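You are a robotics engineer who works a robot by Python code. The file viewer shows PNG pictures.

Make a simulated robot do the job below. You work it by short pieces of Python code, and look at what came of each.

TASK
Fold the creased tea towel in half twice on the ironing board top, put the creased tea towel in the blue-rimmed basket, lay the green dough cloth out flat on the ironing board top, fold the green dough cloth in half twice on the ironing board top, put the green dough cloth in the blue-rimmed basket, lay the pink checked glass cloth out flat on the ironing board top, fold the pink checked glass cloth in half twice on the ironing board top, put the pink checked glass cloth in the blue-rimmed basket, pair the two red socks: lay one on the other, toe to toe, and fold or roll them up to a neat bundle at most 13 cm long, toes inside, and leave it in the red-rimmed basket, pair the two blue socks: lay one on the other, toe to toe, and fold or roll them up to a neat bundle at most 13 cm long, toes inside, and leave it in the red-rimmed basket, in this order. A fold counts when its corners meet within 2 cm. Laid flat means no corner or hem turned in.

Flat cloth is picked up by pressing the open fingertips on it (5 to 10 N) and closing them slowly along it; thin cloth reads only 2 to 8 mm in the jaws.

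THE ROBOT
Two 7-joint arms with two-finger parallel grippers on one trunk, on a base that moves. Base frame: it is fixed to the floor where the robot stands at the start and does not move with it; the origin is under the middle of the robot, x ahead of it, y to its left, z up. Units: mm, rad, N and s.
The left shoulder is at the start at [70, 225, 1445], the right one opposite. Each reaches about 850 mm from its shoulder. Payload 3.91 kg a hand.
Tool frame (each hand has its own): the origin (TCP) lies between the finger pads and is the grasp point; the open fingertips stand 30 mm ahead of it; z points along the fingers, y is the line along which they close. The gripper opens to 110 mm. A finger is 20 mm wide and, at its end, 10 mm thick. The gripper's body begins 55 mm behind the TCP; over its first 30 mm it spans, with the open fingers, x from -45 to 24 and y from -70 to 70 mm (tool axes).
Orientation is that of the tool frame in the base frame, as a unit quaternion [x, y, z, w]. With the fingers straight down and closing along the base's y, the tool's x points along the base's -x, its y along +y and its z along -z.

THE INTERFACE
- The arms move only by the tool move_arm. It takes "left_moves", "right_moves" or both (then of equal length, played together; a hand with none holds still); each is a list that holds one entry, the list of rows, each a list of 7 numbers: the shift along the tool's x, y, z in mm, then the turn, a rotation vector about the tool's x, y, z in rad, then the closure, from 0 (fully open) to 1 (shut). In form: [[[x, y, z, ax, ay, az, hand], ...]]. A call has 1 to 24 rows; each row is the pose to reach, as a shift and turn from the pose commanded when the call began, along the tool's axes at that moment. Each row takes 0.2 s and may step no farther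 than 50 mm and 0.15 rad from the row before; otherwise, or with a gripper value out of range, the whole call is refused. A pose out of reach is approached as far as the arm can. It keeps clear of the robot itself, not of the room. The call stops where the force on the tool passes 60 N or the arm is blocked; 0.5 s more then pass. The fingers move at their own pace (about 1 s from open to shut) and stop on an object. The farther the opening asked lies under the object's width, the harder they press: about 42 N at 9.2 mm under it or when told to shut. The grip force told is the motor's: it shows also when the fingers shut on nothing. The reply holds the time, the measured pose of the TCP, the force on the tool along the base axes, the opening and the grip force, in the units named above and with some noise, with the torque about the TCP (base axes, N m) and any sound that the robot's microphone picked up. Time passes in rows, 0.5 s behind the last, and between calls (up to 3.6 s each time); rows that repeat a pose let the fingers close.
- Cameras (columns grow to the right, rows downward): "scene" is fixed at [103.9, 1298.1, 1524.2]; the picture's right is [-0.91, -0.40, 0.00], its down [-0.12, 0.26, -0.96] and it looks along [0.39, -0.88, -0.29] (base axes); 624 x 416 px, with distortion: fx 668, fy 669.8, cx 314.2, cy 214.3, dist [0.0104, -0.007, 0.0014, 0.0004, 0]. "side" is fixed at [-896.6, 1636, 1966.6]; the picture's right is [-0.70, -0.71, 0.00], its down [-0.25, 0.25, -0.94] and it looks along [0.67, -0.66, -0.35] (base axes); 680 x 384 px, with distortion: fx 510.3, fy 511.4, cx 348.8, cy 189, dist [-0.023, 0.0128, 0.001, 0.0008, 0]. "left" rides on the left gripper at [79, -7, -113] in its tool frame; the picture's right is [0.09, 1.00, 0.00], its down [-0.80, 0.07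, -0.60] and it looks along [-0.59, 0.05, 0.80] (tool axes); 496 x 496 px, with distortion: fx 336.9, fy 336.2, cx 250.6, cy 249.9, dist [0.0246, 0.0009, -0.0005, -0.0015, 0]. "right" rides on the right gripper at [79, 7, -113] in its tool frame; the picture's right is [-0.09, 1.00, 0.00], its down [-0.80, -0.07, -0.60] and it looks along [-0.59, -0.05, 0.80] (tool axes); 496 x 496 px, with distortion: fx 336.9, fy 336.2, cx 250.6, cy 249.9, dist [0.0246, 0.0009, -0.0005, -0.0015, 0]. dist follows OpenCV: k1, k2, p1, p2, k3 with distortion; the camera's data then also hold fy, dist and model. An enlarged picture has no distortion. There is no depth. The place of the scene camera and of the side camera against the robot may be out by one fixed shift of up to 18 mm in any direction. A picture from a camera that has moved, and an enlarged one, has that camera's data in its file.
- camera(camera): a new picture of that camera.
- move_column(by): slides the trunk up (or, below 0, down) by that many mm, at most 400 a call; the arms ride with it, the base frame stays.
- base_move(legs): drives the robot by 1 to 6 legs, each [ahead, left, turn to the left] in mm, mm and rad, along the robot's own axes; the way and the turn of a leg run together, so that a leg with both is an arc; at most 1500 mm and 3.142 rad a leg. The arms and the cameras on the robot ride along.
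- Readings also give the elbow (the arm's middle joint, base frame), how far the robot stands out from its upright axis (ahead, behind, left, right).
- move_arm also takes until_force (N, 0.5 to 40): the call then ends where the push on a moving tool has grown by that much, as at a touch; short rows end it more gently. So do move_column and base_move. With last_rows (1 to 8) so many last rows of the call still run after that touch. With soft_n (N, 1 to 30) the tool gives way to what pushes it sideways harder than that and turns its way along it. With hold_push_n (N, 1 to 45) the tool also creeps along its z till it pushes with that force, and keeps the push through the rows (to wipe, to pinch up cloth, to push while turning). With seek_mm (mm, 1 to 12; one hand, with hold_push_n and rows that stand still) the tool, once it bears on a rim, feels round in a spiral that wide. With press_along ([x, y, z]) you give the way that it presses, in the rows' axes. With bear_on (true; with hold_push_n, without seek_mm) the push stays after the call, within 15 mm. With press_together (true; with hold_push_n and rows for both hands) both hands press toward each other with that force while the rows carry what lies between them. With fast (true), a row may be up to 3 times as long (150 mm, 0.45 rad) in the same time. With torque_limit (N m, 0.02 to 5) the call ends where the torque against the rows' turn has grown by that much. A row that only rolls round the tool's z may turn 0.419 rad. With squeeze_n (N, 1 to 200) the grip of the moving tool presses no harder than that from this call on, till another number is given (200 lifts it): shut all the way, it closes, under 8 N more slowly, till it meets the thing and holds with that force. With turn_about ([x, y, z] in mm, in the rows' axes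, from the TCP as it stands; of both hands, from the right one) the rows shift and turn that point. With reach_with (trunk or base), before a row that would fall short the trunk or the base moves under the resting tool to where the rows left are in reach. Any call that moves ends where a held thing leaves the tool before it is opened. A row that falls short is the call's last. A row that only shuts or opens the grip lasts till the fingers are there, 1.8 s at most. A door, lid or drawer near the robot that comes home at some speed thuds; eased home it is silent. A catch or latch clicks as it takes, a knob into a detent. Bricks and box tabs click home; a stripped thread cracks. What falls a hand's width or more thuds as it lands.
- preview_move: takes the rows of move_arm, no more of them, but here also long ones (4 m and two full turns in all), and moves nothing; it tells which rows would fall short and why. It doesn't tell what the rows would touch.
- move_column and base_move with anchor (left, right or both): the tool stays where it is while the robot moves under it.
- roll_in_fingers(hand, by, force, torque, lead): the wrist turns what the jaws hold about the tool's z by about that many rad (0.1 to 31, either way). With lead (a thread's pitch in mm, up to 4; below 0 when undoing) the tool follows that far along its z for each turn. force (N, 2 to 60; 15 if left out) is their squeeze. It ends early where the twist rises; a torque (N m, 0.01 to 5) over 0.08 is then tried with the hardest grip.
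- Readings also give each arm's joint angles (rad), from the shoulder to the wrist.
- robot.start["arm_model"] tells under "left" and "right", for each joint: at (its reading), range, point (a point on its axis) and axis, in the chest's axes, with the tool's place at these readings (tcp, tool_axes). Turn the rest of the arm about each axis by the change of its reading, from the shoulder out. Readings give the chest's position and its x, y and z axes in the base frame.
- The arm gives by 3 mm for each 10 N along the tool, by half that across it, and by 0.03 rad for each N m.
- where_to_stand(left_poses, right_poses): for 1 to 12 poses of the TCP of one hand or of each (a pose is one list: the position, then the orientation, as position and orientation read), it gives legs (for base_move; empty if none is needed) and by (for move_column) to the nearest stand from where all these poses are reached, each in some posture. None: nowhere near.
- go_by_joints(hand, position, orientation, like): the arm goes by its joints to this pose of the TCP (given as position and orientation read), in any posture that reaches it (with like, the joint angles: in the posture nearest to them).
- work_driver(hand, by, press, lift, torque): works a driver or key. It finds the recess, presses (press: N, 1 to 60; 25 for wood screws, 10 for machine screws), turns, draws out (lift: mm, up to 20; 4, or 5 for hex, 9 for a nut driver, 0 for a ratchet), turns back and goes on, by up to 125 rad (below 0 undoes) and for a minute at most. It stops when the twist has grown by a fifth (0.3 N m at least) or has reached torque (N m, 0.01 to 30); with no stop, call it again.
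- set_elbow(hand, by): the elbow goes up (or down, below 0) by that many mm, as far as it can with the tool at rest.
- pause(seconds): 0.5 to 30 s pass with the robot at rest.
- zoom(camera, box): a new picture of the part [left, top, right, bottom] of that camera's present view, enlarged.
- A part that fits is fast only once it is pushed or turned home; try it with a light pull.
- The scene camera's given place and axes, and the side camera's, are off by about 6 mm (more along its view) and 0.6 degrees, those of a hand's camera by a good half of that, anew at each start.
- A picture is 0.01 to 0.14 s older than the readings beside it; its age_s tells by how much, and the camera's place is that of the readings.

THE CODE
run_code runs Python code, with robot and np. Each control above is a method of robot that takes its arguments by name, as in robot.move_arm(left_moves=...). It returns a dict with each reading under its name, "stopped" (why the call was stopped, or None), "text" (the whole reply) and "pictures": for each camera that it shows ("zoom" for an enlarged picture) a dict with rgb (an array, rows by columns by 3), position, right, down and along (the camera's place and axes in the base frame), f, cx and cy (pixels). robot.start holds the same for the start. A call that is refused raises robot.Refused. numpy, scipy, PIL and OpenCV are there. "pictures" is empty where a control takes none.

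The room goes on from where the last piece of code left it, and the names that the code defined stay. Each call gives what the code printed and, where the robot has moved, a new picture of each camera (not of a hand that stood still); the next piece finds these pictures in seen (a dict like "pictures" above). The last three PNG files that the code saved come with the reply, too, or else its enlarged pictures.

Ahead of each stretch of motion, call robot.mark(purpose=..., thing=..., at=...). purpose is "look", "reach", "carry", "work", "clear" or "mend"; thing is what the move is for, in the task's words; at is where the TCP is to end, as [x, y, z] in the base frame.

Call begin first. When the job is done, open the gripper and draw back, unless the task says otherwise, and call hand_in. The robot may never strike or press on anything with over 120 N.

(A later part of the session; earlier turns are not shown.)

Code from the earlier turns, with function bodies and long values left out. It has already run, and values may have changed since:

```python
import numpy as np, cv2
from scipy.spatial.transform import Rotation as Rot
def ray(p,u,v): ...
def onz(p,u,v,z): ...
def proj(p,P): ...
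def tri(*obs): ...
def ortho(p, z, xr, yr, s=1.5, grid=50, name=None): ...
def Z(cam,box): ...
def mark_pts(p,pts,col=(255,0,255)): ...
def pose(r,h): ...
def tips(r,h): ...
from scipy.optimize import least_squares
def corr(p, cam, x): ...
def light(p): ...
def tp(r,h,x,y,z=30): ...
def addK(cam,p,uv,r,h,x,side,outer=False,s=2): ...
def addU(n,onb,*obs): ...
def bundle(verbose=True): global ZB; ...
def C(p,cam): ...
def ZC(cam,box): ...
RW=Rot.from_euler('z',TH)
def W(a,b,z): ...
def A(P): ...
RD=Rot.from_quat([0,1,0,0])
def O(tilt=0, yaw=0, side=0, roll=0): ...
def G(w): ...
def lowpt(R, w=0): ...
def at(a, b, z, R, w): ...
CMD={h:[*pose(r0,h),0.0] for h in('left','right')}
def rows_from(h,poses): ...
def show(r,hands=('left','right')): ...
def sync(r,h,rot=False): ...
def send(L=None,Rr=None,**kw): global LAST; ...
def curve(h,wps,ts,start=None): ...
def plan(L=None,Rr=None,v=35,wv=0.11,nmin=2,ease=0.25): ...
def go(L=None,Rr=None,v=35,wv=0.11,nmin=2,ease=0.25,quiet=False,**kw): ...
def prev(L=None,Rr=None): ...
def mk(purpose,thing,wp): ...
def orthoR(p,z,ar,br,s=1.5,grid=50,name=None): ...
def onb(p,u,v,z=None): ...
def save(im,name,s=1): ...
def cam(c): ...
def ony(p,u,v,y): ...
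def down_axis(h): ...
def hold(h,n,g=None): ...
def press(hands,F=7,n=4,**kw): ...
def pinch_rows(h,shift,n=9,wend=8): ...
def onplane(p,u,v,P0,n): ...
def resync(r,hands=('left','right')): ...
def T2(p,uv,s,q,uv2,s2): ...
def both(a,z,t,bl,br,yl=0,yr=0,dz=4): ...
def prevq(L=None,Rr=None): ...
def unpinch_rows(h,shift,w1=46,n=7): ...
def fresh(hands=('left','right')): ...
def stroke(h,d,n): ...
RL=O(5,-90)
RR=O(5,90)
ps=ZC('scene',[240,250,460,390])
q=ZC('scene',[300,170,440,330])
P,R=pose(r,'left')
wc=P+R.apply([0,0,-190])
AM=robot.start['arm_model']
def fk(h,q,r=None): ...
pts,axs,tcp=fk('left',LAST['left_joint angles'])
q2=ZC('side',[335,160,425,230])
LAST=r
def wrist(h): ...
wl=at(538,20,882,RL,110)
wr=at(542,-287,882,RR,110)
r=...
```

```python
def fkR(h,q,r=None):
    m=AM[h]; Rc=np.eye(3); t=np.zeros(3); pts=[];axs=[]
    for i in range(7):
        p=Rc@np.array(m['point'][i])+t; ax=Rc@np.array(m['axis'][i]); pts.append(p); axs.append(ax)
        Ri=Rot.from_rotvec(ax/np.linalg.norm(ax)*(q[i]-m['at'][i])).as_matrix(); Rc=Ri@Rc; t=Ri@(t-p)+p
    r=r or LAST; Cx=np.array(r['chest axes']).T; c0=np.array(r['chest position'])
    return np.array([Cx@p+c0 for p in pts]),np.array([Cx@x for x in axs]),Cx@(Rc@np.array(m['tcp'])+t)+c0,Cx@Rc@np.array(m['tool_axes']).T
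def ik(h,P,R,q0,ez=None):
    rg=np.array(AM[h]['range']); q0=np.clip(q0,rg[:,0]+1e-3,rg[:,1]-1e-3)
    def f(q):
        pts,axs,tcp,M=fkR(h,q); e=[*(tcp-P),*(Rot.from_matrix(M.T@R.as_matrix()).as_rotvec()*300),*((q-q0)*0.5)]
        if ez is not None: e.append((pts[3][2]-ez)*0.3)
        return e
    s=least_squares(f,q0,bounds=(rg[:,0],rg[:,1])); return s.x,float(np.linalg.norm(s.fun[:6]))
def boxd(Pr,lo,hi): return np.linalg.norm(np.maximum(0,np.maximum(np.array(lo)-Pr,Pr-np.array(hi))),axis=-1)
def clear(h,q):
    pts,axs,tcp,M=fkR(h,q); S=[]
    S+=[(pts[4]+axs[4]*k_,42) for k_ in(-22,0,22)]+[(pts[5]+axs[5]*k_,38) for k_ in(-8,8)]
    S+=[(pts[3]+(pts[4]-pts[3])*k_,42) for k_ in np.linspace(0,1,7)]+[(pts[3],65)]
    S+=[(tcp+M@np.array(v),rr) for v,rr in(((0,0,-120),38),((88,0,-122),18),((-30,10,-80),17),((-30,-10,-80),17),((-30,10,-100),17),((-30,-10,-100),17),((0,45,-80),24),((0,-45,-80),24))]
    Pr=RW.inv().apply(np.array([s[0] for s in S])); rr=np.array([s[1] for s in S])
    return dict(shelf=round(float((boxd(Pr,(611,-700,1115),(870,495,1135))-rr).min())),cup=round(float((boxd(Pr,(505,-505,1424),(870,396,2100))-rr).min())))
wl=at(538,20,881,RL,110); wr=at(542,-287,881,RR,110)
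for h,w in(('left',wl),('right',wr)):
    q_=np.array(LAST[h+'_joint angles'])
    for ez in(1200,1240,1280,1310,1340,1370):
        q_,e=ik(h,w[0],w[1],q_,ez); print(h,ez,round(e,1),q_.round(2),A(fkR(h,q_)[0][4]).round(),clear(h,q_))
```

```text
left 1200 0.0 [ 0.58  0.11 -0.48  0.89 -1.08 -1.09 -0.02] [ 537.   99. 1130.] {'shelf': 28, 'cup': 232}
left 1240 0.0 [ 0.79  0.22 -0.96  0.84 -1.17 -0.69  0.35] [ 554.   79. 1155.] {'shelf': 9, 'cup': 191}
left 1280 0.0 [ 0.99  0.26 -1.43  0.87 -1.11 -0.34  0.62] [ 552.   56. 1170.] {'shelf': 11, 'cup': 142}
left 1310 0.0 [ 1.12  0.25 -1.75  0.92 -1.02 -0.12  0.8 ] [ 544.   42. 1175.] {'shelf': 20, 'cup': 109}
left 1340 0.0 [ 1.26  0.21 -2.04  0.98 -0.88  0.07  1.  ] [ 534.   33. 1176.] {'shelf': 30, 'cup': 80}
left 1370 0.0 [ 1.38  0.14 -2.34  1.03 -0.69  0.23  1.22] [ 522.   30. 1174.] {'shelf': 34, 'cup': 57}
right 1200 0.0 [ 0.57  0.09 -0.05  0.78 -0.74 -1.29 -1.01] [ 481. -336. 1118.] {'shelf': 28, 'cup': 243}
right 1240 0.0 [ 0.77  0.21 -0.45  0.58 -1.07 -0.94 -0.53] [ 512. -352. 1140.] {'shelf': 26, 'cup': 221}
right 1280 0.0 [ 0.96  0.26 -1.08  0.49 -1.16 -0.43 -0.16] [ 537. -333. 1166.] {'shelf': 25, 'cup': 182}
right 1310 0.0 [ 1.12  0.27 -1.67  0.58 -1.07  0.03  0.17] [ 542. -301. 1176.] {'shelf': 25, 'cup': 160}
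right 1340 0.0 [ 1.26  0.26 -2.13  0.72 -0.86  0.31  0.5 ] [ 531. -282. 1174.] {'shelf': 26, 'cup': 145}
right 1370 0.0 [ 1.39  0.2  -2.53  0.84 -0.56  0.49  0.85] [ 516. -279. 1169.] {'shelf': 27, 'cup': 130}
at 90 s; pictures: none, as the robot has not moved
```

```python
fresh()
wl=at(538,20,882,RL,110); wr=at(542,-287,882,RR,110)
mk('reach','creased tea towel middle line',wl)
r=go([wl],[wr],v=15)
for h in('left','right'): print(h,clear(h,LAST[h+'_joint angles']))
r=press(['left','right'],8,3)
def close_rows(h,n=12,wend=10,dz=0.0):
    P,R,g=CMD[h]; w0=110*(1-g); ws=list(np.linspace(w0,wend,n+1)[1:])+[0,0]
    return [(P+np.array([0,0,dz])*(i+1)/len(ws),R,G(w)) for i,w in enumerate(ws)]
mk('work','creased tea towel: pinch up the middle line',wl)
r=send(close_rows('left',8),close_rows('right',8),hold_push_n=8,press_along=down_axis('left')); show(r)
a=ZC('scene',[290,255,460,375]); save(a,'a.png',1.5)
```

```text
left tip [537.4  20.4 882.7] err [-0.5  0.5  0.7] 0.005 w 110.0 gf 0.1 F [-0.9 -1.1  2.7] elb [ 308.  229. 1223.] q [ 0.7   0.2  -0.77  0.89 -1.18 -0.85  0.25]
right tip [ 541.4 -286.9  882.8] err [-0.7  0.1  0.8] 0.002 w 110.0 gf 0.1 F [-0.7  0.  -0.9] elb [ 284. -343. 1310.] q [ 1.11  0.31 -1.62  0.65 -1.08 -0.03  0.18]
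t 91.7 stopped None chest z 1440.5 []
left {'shelf': 17, 'cup': 208}
right {'shelf': 29, 'cup': 161}
left tip [537.5  20.7 880.6] err [0. 0. 0.] 0.003 w 110.0 gf 0.0 F [0.  1.7 5.9] elb [ 308.  228. 1223.] q [ 0.7   0.2  -0.78  0.87 -1.17 -0.85  0.24]
right tip [ 541.5 -287.2  880.6] err [0. 0. 0.] 0.004 w 110.0 gf 0.1 F [ 1.  -1.   8.1] elb [ 287. -337. 1309.] q [ 1.11  0.29 -1.62  0.61 -1.08 -0.02  0.16]
t 92.4 stopped None chest z 1440.9 []
left tip [538.3  19.6 880.6] err [0. 0. 0.] 0.006 w 3.3 gf 12.3 F [ 0.1 -1.8  7.9] elb [ 309.  227. 1223.] q [ 0.7   0.19 -0.78  0.87 -1.16 -0.85  0.23]
right tip [ 540.5 -286.6  880.6] err [0. 0. 0.] 0.004 w 2.9 gf 42.2 F [-2.8  0.8  7.3] elb [ 285. -338. 1308.] q [ 1.1   0.29 -1.62  0.61 -1.08 -0.03  0.16]
t 101.3 stopped None chest z 1440.6 []
at 101 s; pictures: scene, right, left, side, a.png
```

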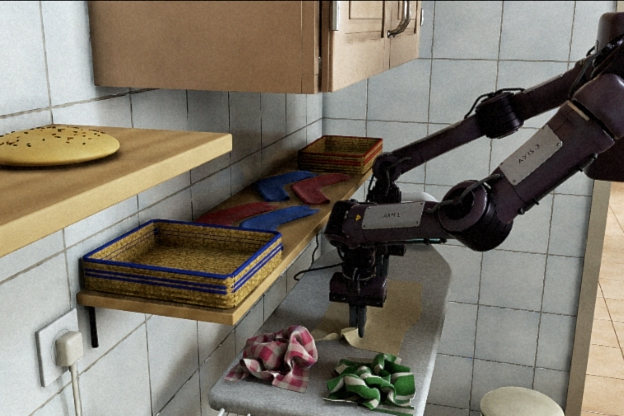

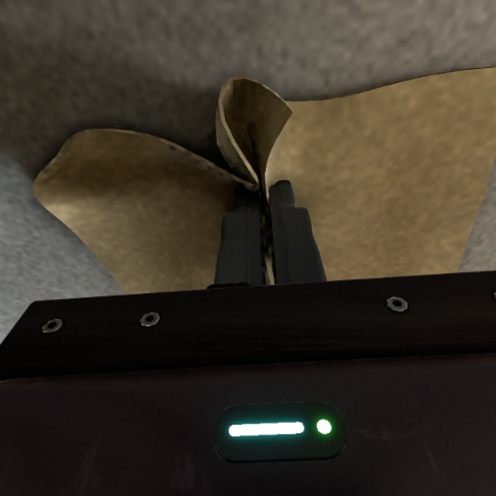

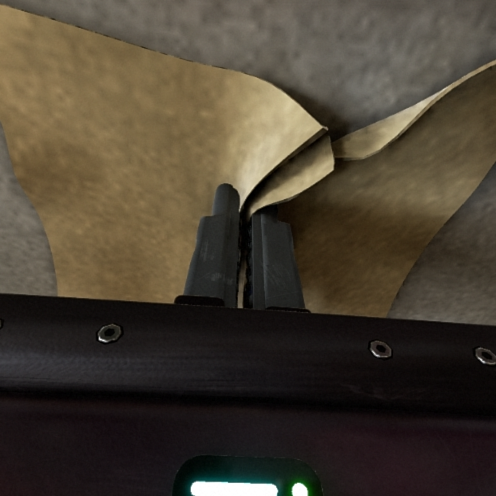

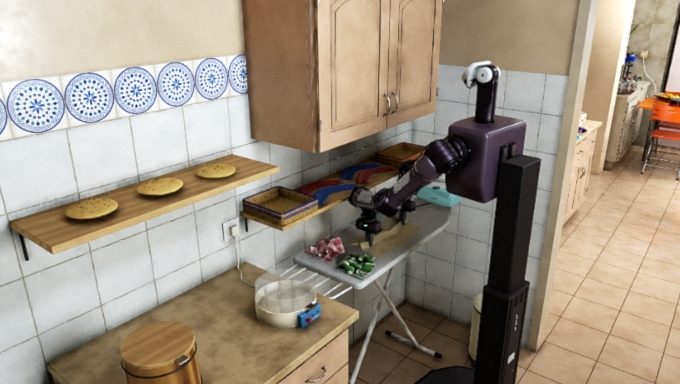

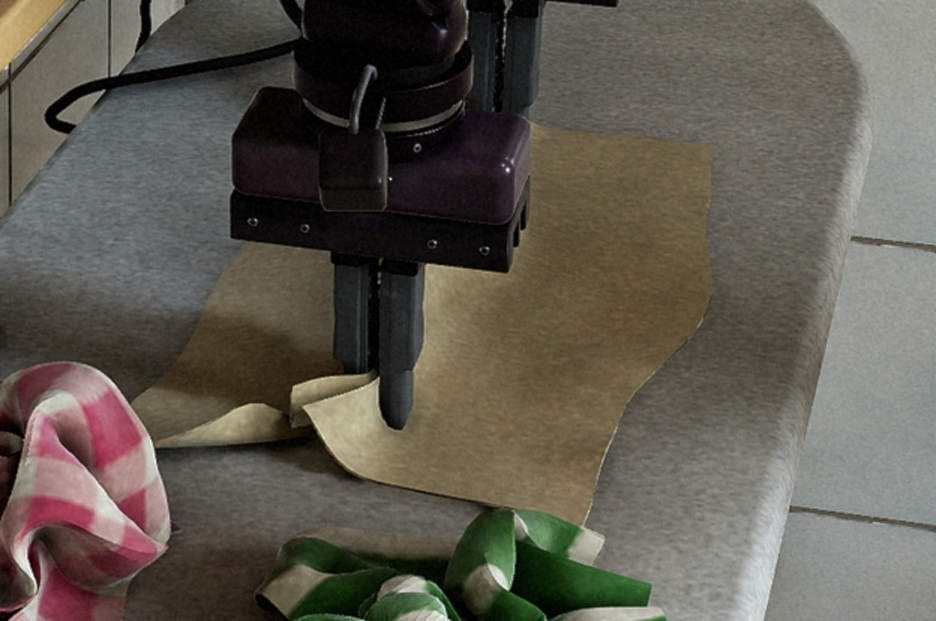

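```python
RL=O(10,-90); RR=O(10,90)
L=[at(525,20,930,O(5,-90),0),at(480,20,1005,RL,0),at(345,20,1012,RL,0)]; Rr=[at(527,-287,930,O(5,90),0),at(480,-287,1005,RR,0),at(345,-287,1012,RR,0)]
s=prevq(L,Rr); print(s)
if s=='ok':
    mk('work','creased tea towel: first fold',L[-1])
    r=go(L,Rr,v=22)
    a=ZC('scene',[380,240,520,390]); save(a,'a.png',1.5)
    save(ZC('side',[370,200,480,280]),'b.png',1.3)
```

```text
ok
left tip [ 344.2   20.4 1008.3] err [-0.9  0.3 -3.7] 0.005 w 3.1 gf 12.1 F [ 1.3 -0.7  1.4] elb [ 345.  348. 1328.] q [ 1.1   0.66 -1.57  2.04 -1.28 -0.45  1.42]
right tip [ 344.2 -287.5 1008.8] err [-0.8 -0.5 -3.2] 0.005 w 2.9 gf 42.0 F [-0.5  1.9 -0.7] elb [ 129. -509. 1367.] q [ 1.04  1.11 -1.42  1.96 -1.23 -0.2   0.62]
t 104.8 stopped None chest z 1440.8 []
at 106 s; pictures: scene, right, left, side, a.png, b.png
```

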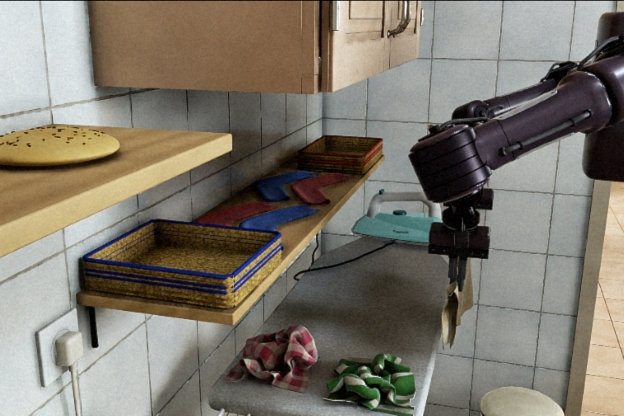

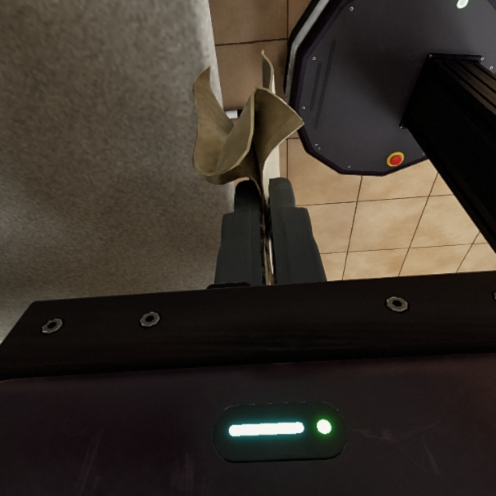

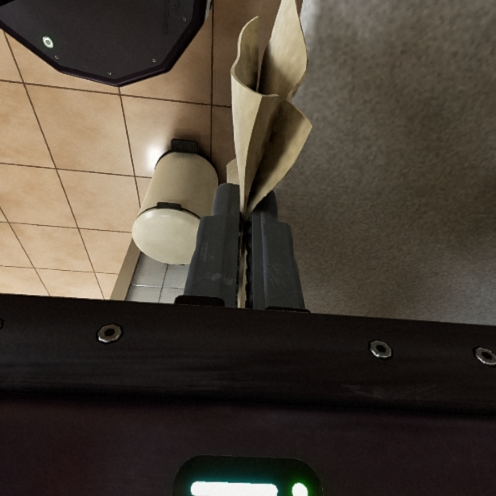

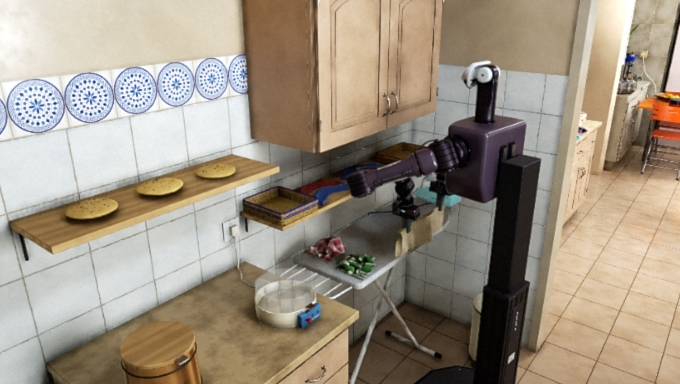

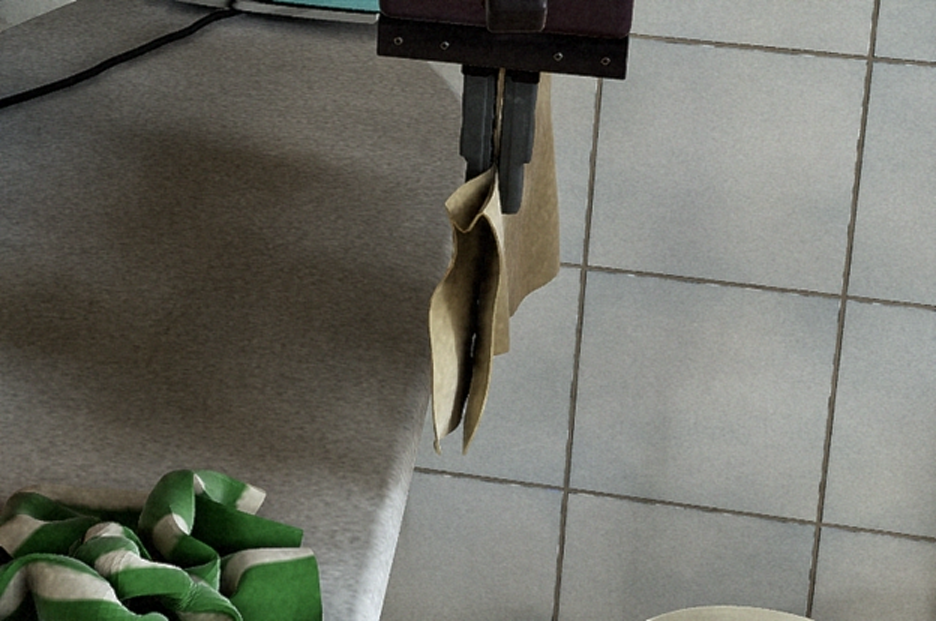

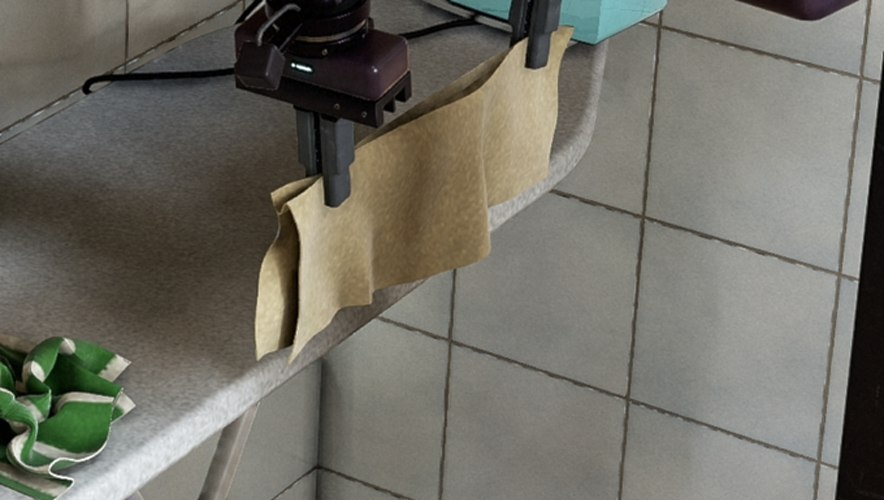

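```python
fresh()
RL=O(8,-90); RR=O(8,90)
L=[at(345,18,945,RL,0),at(395,15,915,RL,0),at(505,10,897,RL,0)]; Rr=[at(345,-290,945,RR,0),at(395,-293,915,RR,0),at(505,-298,897,RR,0)]
s=prevq(L,Rr); print(s)
if s=='ok':
    mk('work','creased tea towel: lay the first fold on the board',L[-1])
    r=go(L,Rr,v=18)
    a=ZC('scene',[310,270,450,375]); save(a,'a.png',1.5)
```

```text
ok
left tip [504.8  10.3 897.2] err [-0.3  0.3  0.2] 0.004 w 3.1 gf 12.2 F [ 0.1 -2.4  1.8] elb [ 363.  269. 1304.] q [ 1.07  0.38 -1.63  1.19 -1.04 -0.25  0.86]
right tip [ 507.  -297.8  896.2] err [ 2.1  0.2 -0.8] 0.003 w 2.9 gf 42.1 F [-1.4  1.  -1. ] elb [ 252. -398. 1312.] q [ 1.07  0.52 -1.53  0.95 -1.1  -0.09  0.22]
t 110.1 stopped None chest z 1441.2 []
at 110 s; pictures: scene, right, left, side, a.png
```

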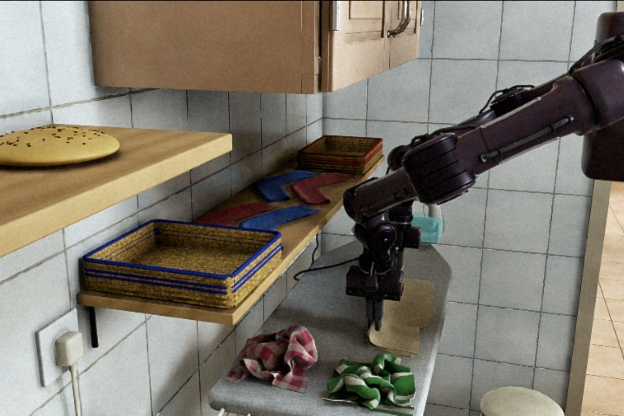

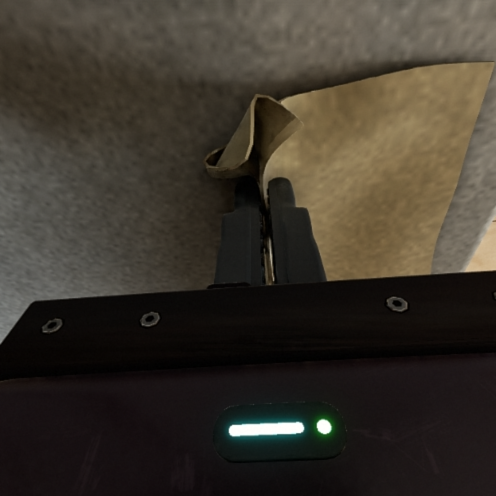

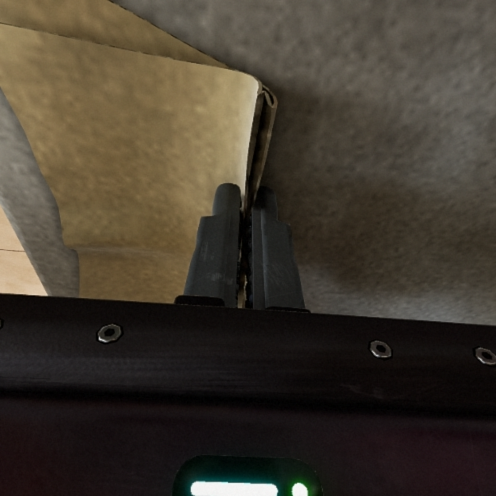

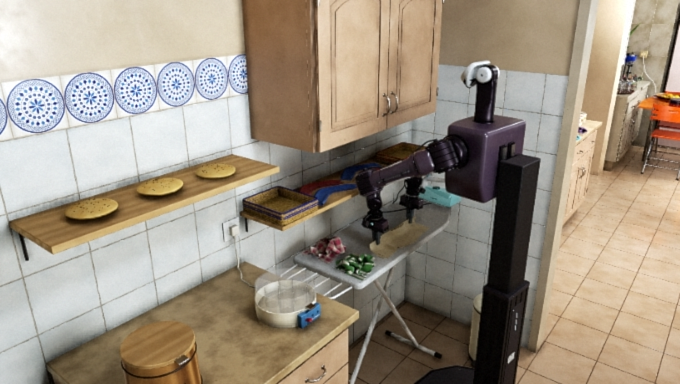

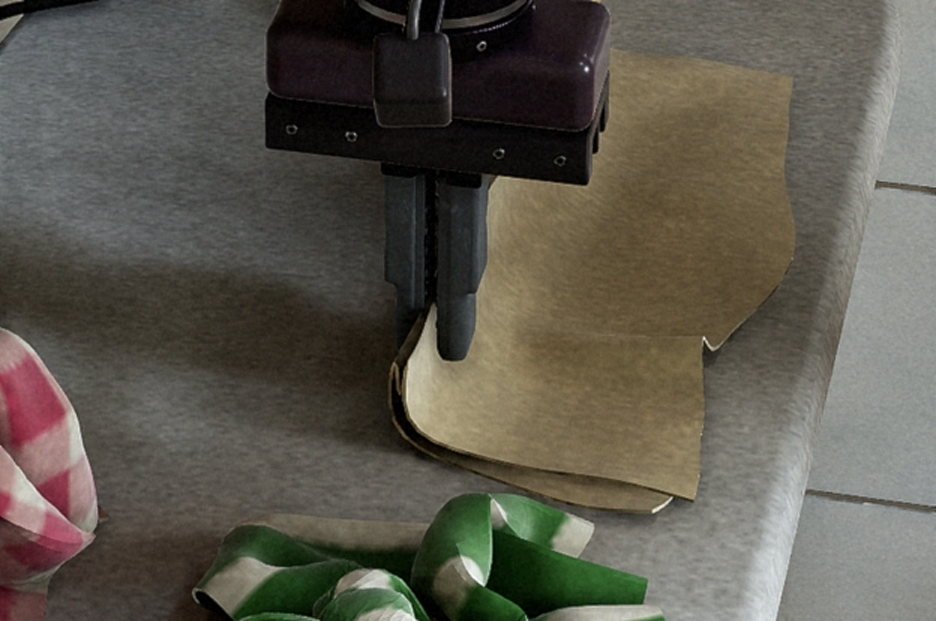

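```python
fresh()
L=[at(510,10,900,RL,95),at(495,0,985,O(0,-90),95)]; Rr=[at(512,-298,899,RR,95),at(495,-290,985,O(0,90),95)]
mk('clear','creased tea towel',L[-1])
r=go(L,Rr,v=22,ease=0.1)
pl=cam('left'); pr=cam('right'); ps=ZC('scene',[300,260,460,375])
a=orthoR(pl,884,(370,600),(-100,110),s=2.3); b=orthoR(pr,884,(370,600),(-380,-170),s=2.3)
save(np.hstack([a,b]),'o1.png'); save(ps,'a.png',1.5)
```

```text
left tip [4.956e+02 4.000e-01 9.850e+02] err [ 0.5  0.4 -0. ] 0.003 w 94.6 gf 0.0 F [-1.1  0.1  0.7] elb [ 385.  259. 1354.] q [ 1.27  0.36 -1.66  1.36 -1.32 -0.24  1.13]
right tip [ 495.1 -290.6  985.4] err [ 0.  -0.7  0.4] 0.004 w 94.6 gf 0.2 F [-1.2  1.2 -1.7] elb [ 249. -428. 1355.] q [ 1.22  0.64 -1.54  1.3  -1.31 -0.22  0.48]
t 113.1 stopped None chest z 1440.9 []
at 113 s; pictures: scene, right, left, side, o1.png, a.png
```

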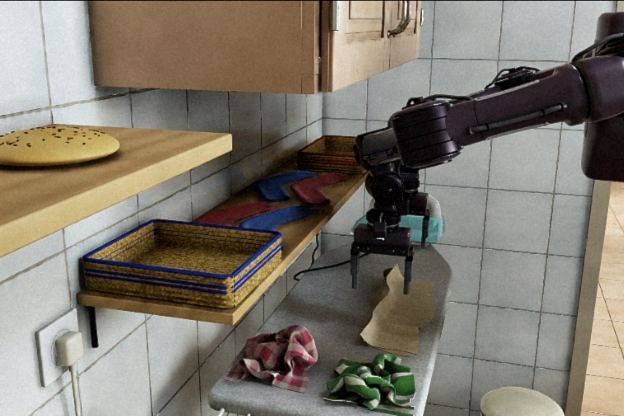

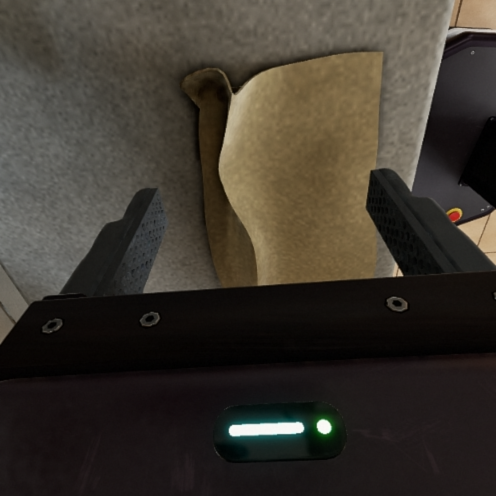

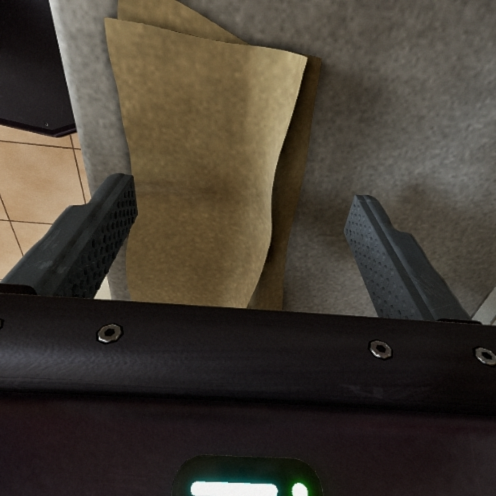

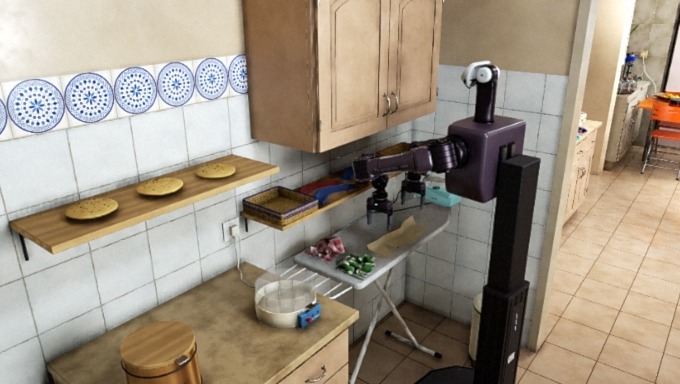

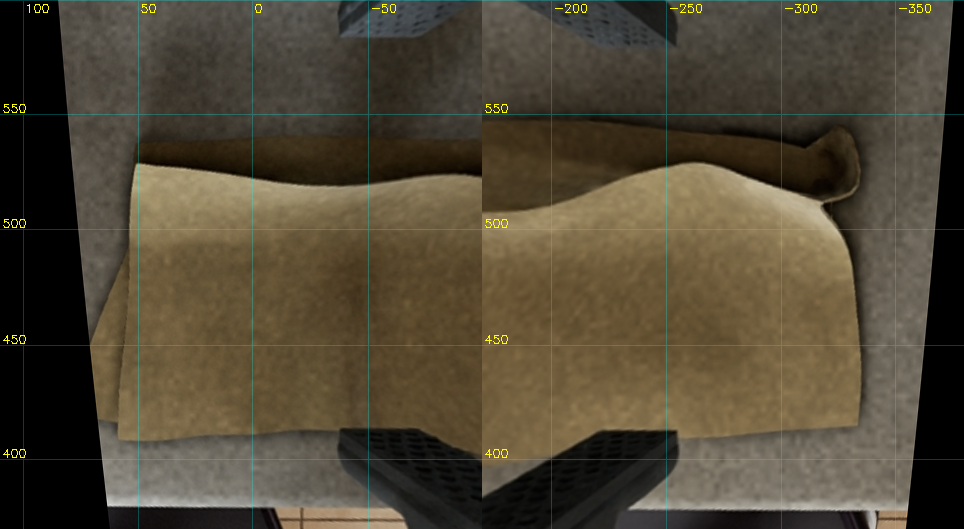

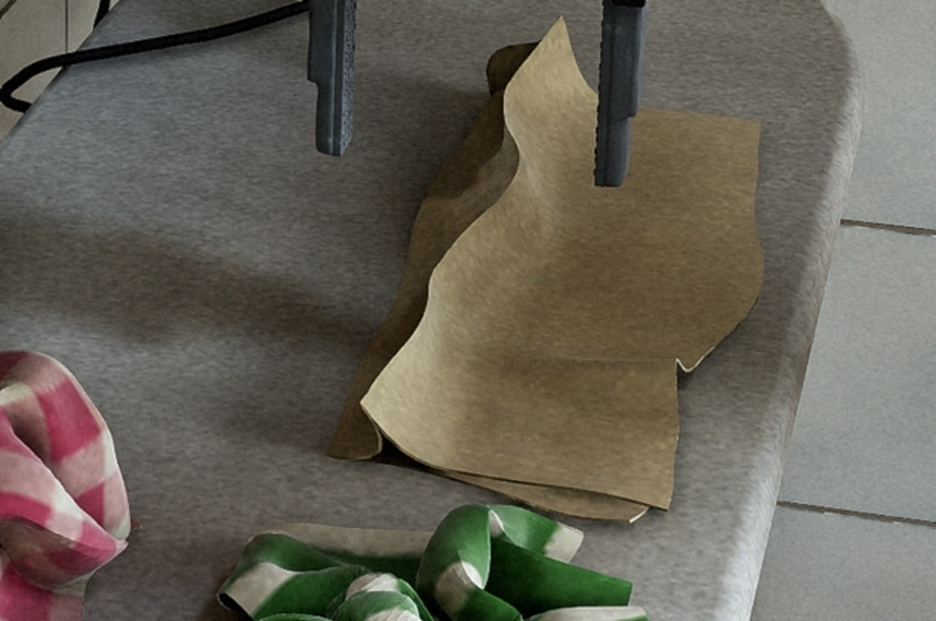

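```python
p1=ZC('scene',[352,312,432,365]); save(p1,'a.png',1.6)
p2=ZC('right',[170,30,290,150]); p3=ZC('left',[90,0,330,120])
save(np.hstack([p2['rgb'],p3['rgb']]),'b.png')
save(ZC('side',[355,208,440,262]),'c.png',1.4)
```

```text
at 113 s; pictures: a.png, b.png, c.png
```

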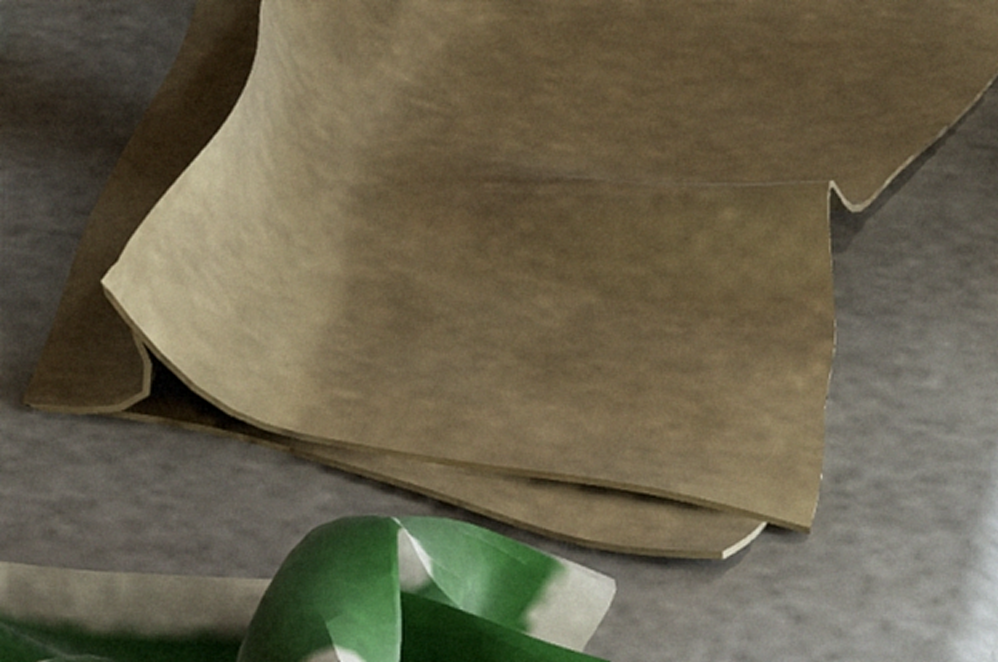

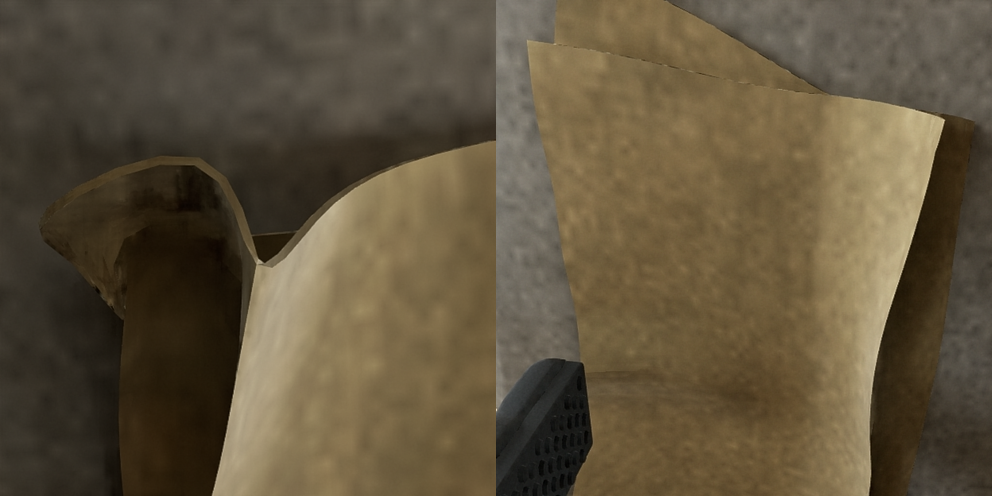

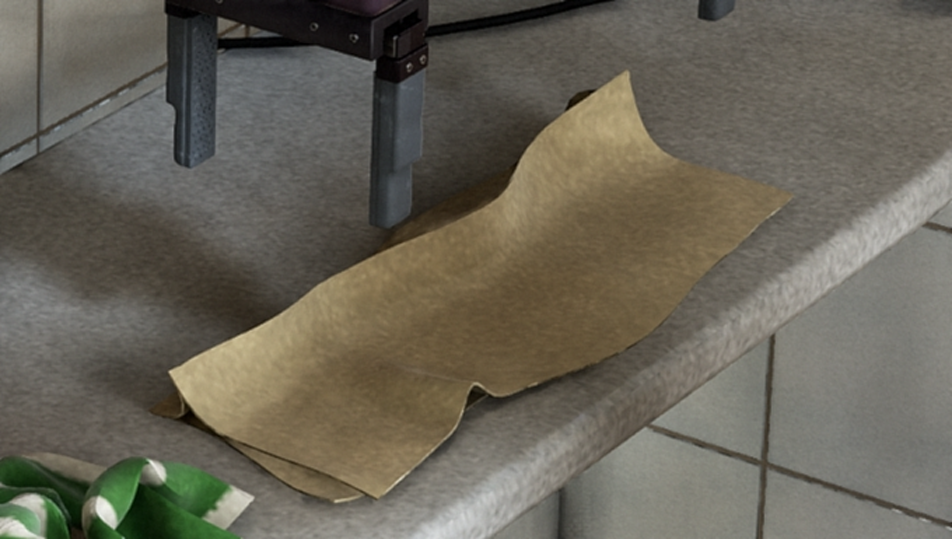

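```python
def O2(pitch,s,yaw=0,lean=0):
    # closing direction in the a-z plane; pitch: fingers point ahead; s=-1 camera on the left, +1 on the right
    return RW*Rot.from_euler('z',yaw,degrees=True)*Rot.from_euler('y',-pitch,degrees=True)*Rot.from_euler('z',90*s,degrees=True)*Rot.from_euler('y',-lean,degrees=True)*RD
def updir(R):
    y=R.apply([0,1,0]); return y if (y[2]+0.2*A(y)[0])>0 else -y
def atu(a,b,z,R,w,wreal=None):
    # waypoint with the upper (far) finger's inner tip edge at the room point
    return (W(a,b,z)-R.apply([0,0,30])-updir(R)*((w if wreal is None else wreal)/2),R,G(w))
def atc(a,b,z,R,w): return (W(a,b,z)-R.apply([0,0,30]),R,G(w))
def tipc(h,r=None):
    P,R=pose(r or LAST,h); return A(P+R.apply([0,0,30])).round(1)
def tipu(h,r=None):
    r=r or LAST; P,R=pose(r,h); return A(P+R.apply([0,0,30])+updir(R)*r[h+'_width']/2).round(1)
fresh()
PL=O2(57,-1); PR=O2(57,1)
L=[atc(380,20,965,O2(35,-1),100),atu(400,30,925,PL,100),atu(452,30,888,PL,100)]
Rr=[atc(380,-300,965,O2(35,1),100),atu(404,-305,925,PR,100),atu(456,-305,888,PR,100)]
s=prevq(L+[atu(378,30,884,PL,100),atc(378,30,887,PL,0)],Rr+[atu(378,-305,884,PR,100),atc(378,-305,887,PR,0)]); print(s)
if s=='ok':
    mk('mend','creased tea towel: reach its open edge',L[-1])
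    r=go(L,Rr,v=25)
    print(tipu('left'),tipu('right'))
    a=ZC('scene',[370,270,520,400]); save(a,'a.png',1.3)
```

```text
ok
left tip [424.9  29.9 845.9] err [ 0.1 -0.2 -0.2] 0.006 w 99.7 gf 0.2 F [0.3 0.7 2.3] elb [ 341.  159. 1268.] q [ 1.01 -0.03 -2.55  1.36 -0.76 -1.37  1.81]
right tip [ 427.6 -304.6  845.9] err [-1.1  0.4 -0.1] 0.002 w 99.7 gf 0.1 F [-1.9 -0.7 -1.2] elb [ 114. -451. 1249.] q [ 0.55  0.82 -1.91  1.38  0.79 -0.43 -0.28]
t 116.4 stopped None chest z 1440.5 []
[452.   30.1 887.8] [ 454.8 -304.5  887.7]
at 116 s; pictures: scene, right, left, side, a.png
```

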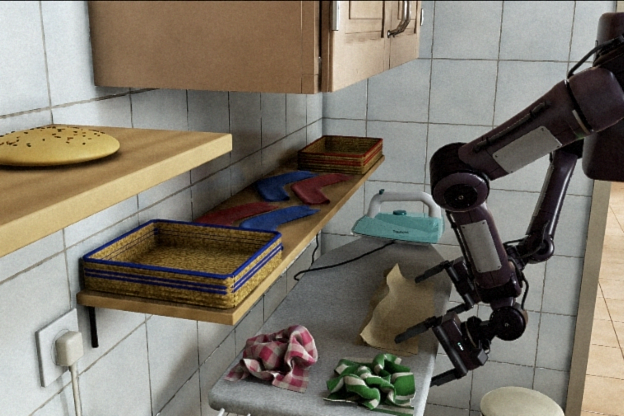

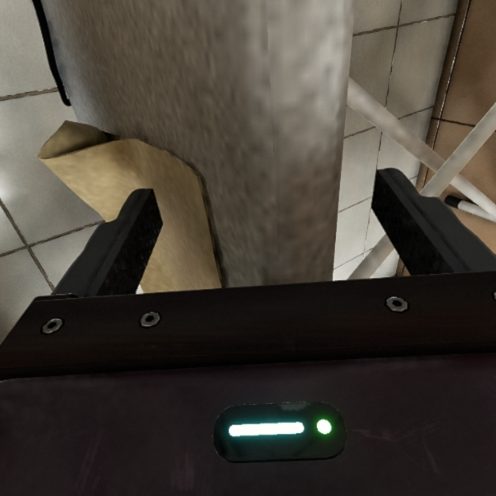

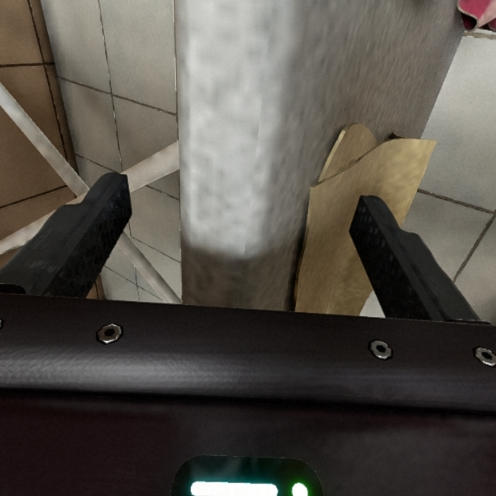

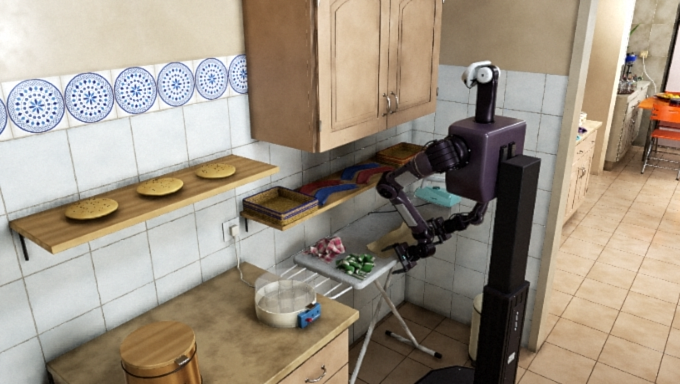

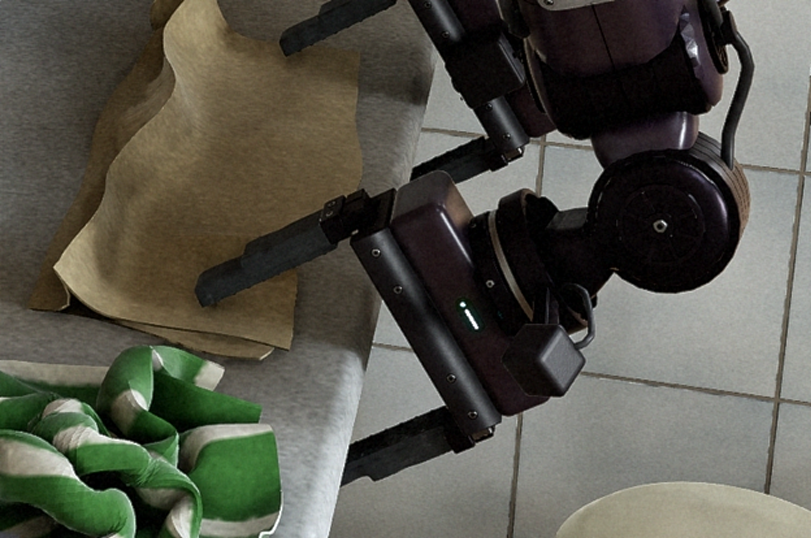

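```python
mk('mend','creased tea towel: slide its edge over the rim',CMD['left'][0]+W(-70,0,-5))
r=go([atu(452,30,883.5,PL,100)],[atu(456,-305,883.5,PR,100)],quiet=True)
r=press(['left','right'],5,2); print(tipu('left'),tipu('right'))
r=send(stroke('left',W(-66,0,0),9),stroke('right',W(-69,0,0),9),hold_push_n=5,press_along=down_axis('left')) if np.allclose(down_axis('left'),down_axis('right'),atol=0.02) else None
print(down_axis('left'),down_axis('right'))
if r: show(r); print(tipu('left'),tipu('right'))
a=ZC('scene',[370,270,520,400]); save(a,'a.png',1.3)
```

```text
left tip [425.   29.4 840.7] err [0. 0. 0.] 0.003 w 99.9 gf 0.2 F [ 0.7 -0.3  2.6] elb [ 341.  163. 1266.] q [ 1.   -0.01 -2.56  1.35 -0.66 -1.38  1.72]
right tip [ 429.4 -304.9  841.7] err [0. 0. 0.] 0.002 w 99.7 gf 0.0 F [-2.2 -0.2 -1.6] elb [ 116. -448. 1247.] q [ 0.54  0.8  -1.9   1.36  0.78 -0.42 -0.27]
t 118.2 stopped None chest z 1440.8 []
[452.1  29.5 882.6] [ 456.6 -304.9  883.5]
[5.551115123125783e-17, -0.8386705679454243, 0.5446390350150272] [2.220446049250313e-16, 0.838670567945424, 0.5446390350150272]
at 118 s; pictures: scene, right, left, side, a.png
```

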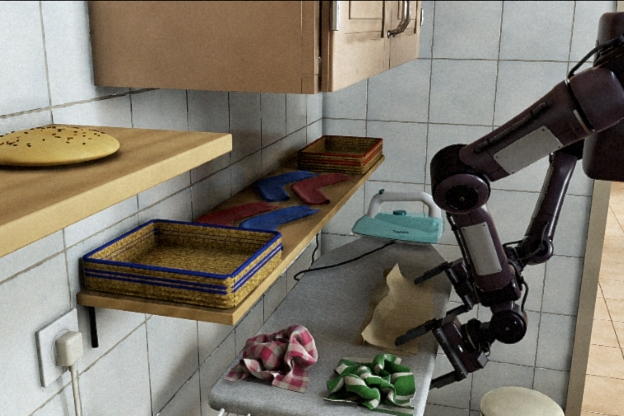

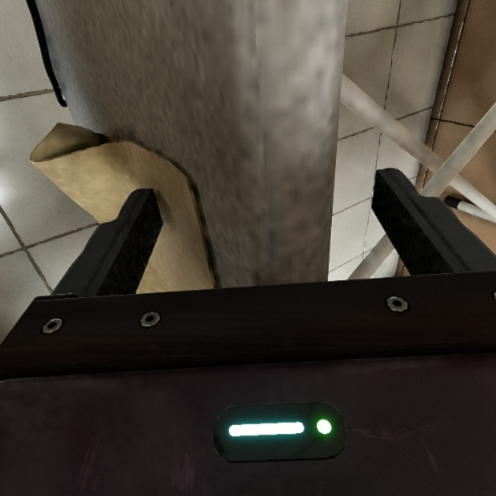

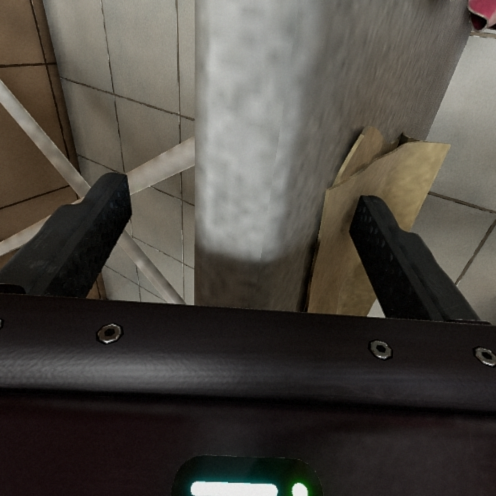

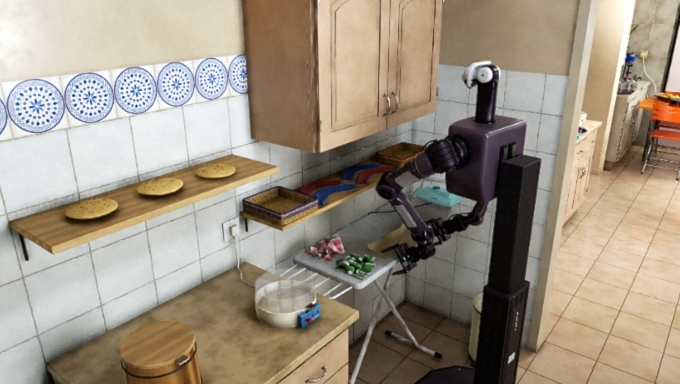

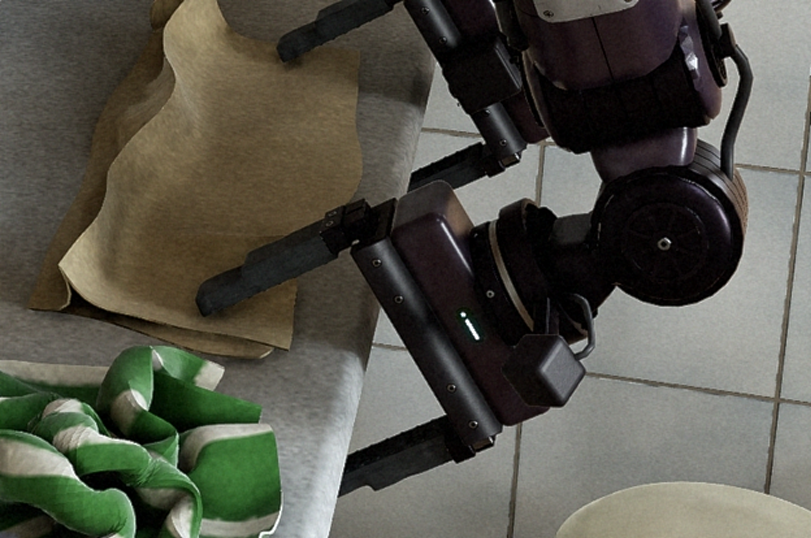

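```python
F0={h:np.array(LAST[h+'_ft_force']) for h in('left','right')}
r=send(stroke('left',[0,0,-2.5],2),stroke('right',[0,0,-3.4],2)); show(r); print(tipu('left'),tipu('right'))
dF={h:r[h+'_ft_force'][2]-F0[h][2] for h in F0}; print(dF)
if min(dF.values())>3 and max(dF.values())<15:
    r=send(stroke('left',W(-66,0,0),8),stroke('right',W(-69,0,0),8)); show(r); print(tipu('left'),tipu('right'))
a=ZC('scene',[370,270,520,400]); save(a,'a.png',1.3)
```

```text
left tip [425.6  30.  839.6] err [0.5 0.5 1.2] 0.01 w 100.1 gf 2.2 F [-0.2  1.4  7.3] elb [ 341.  171. 1264.] q [ 1.    0.01 -2.56  1.35 -0.55 -1.4   1.6 ]
right tip [ 429.9 -305.   840.2] err [ 0.5 -0.1  1.8] 0.002 w 99.9 gf 0.6 F [-1.8 -0.3  0.4] elb [ 116. -446. 1245.] q [ 0.54  0.79 -1.9   1.34  0.79 -0.42 -0.26]
t 119.1 stopped None chest z 1441.0 []
[452.4  30.2 881.8] [ 457.1 -305.   882.1]
{'left': np.float64(4.699999999999999), 'right': np.float64(2.0)}
at 119 s; pictures: scene, side, a.png
```

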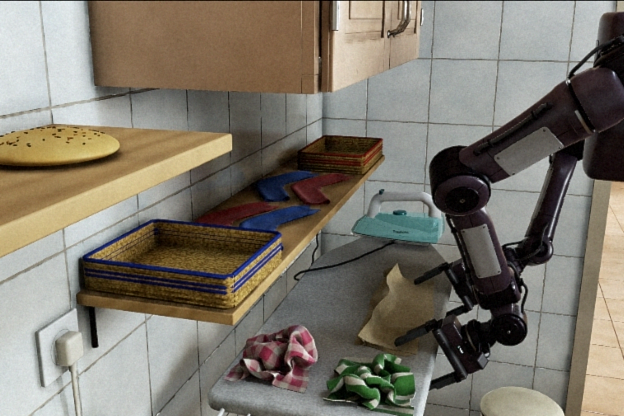

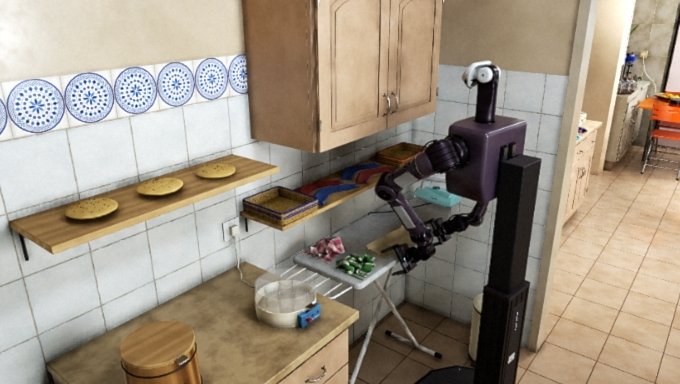

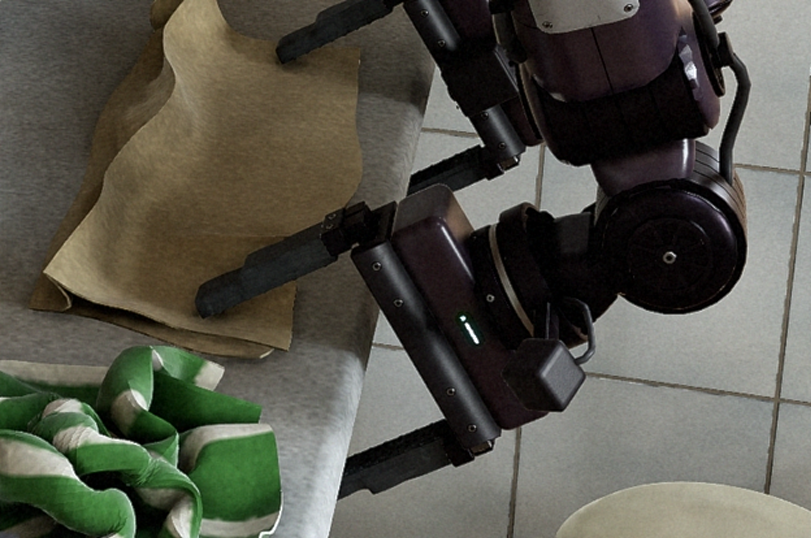

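```python
Ls=stroke('left',W(-66,0,0),8); Rs=[(P+np.array([0,0,-2.0]),R,g) for P,R,g in stroke('right',W(-70,0,0),8)]
Ls=hold('left',1)+Ls; Rs=[(CMD['right'][0]+np.array([0,0,-2.0]),CMD['right'][1],CMD['right'][2])]+Rs
r=send(Ls,Rs); show(r); print(tipu('left'),tipu('right'))
a=ZC('scene',[370,270,520,400]); save(a,'a.png',1.3)
```

```text
left tip [359.8  30.2 838.8] err [0.7 0.8 0.5] 0.007 w 100.1 gf 1.3 F [-0.2  0.3  4.6] elb [ 322.  180. 1240.] q [ 0.89  0.04 -2.51  1.42 -0.55 -1.56  1.58]
right tip [ 361.7 -305.3  838.5] err [ 2.2 -0.4  2. ] 0.006 w 100.1 gf 2.1 F [ 2.2 -1.   3.1] elb [  87. -454. 1244.] q [ 0.43  0.84 -1.94  1.42  0.96 -0.4  -0.36]
t 121.5 stopped None chest z 1440.9 []
[386.8  30.4 880.9] [ 388.8 -305.2  880.6]
at 122 s; pictures: scene, right, left, side, a.png
```

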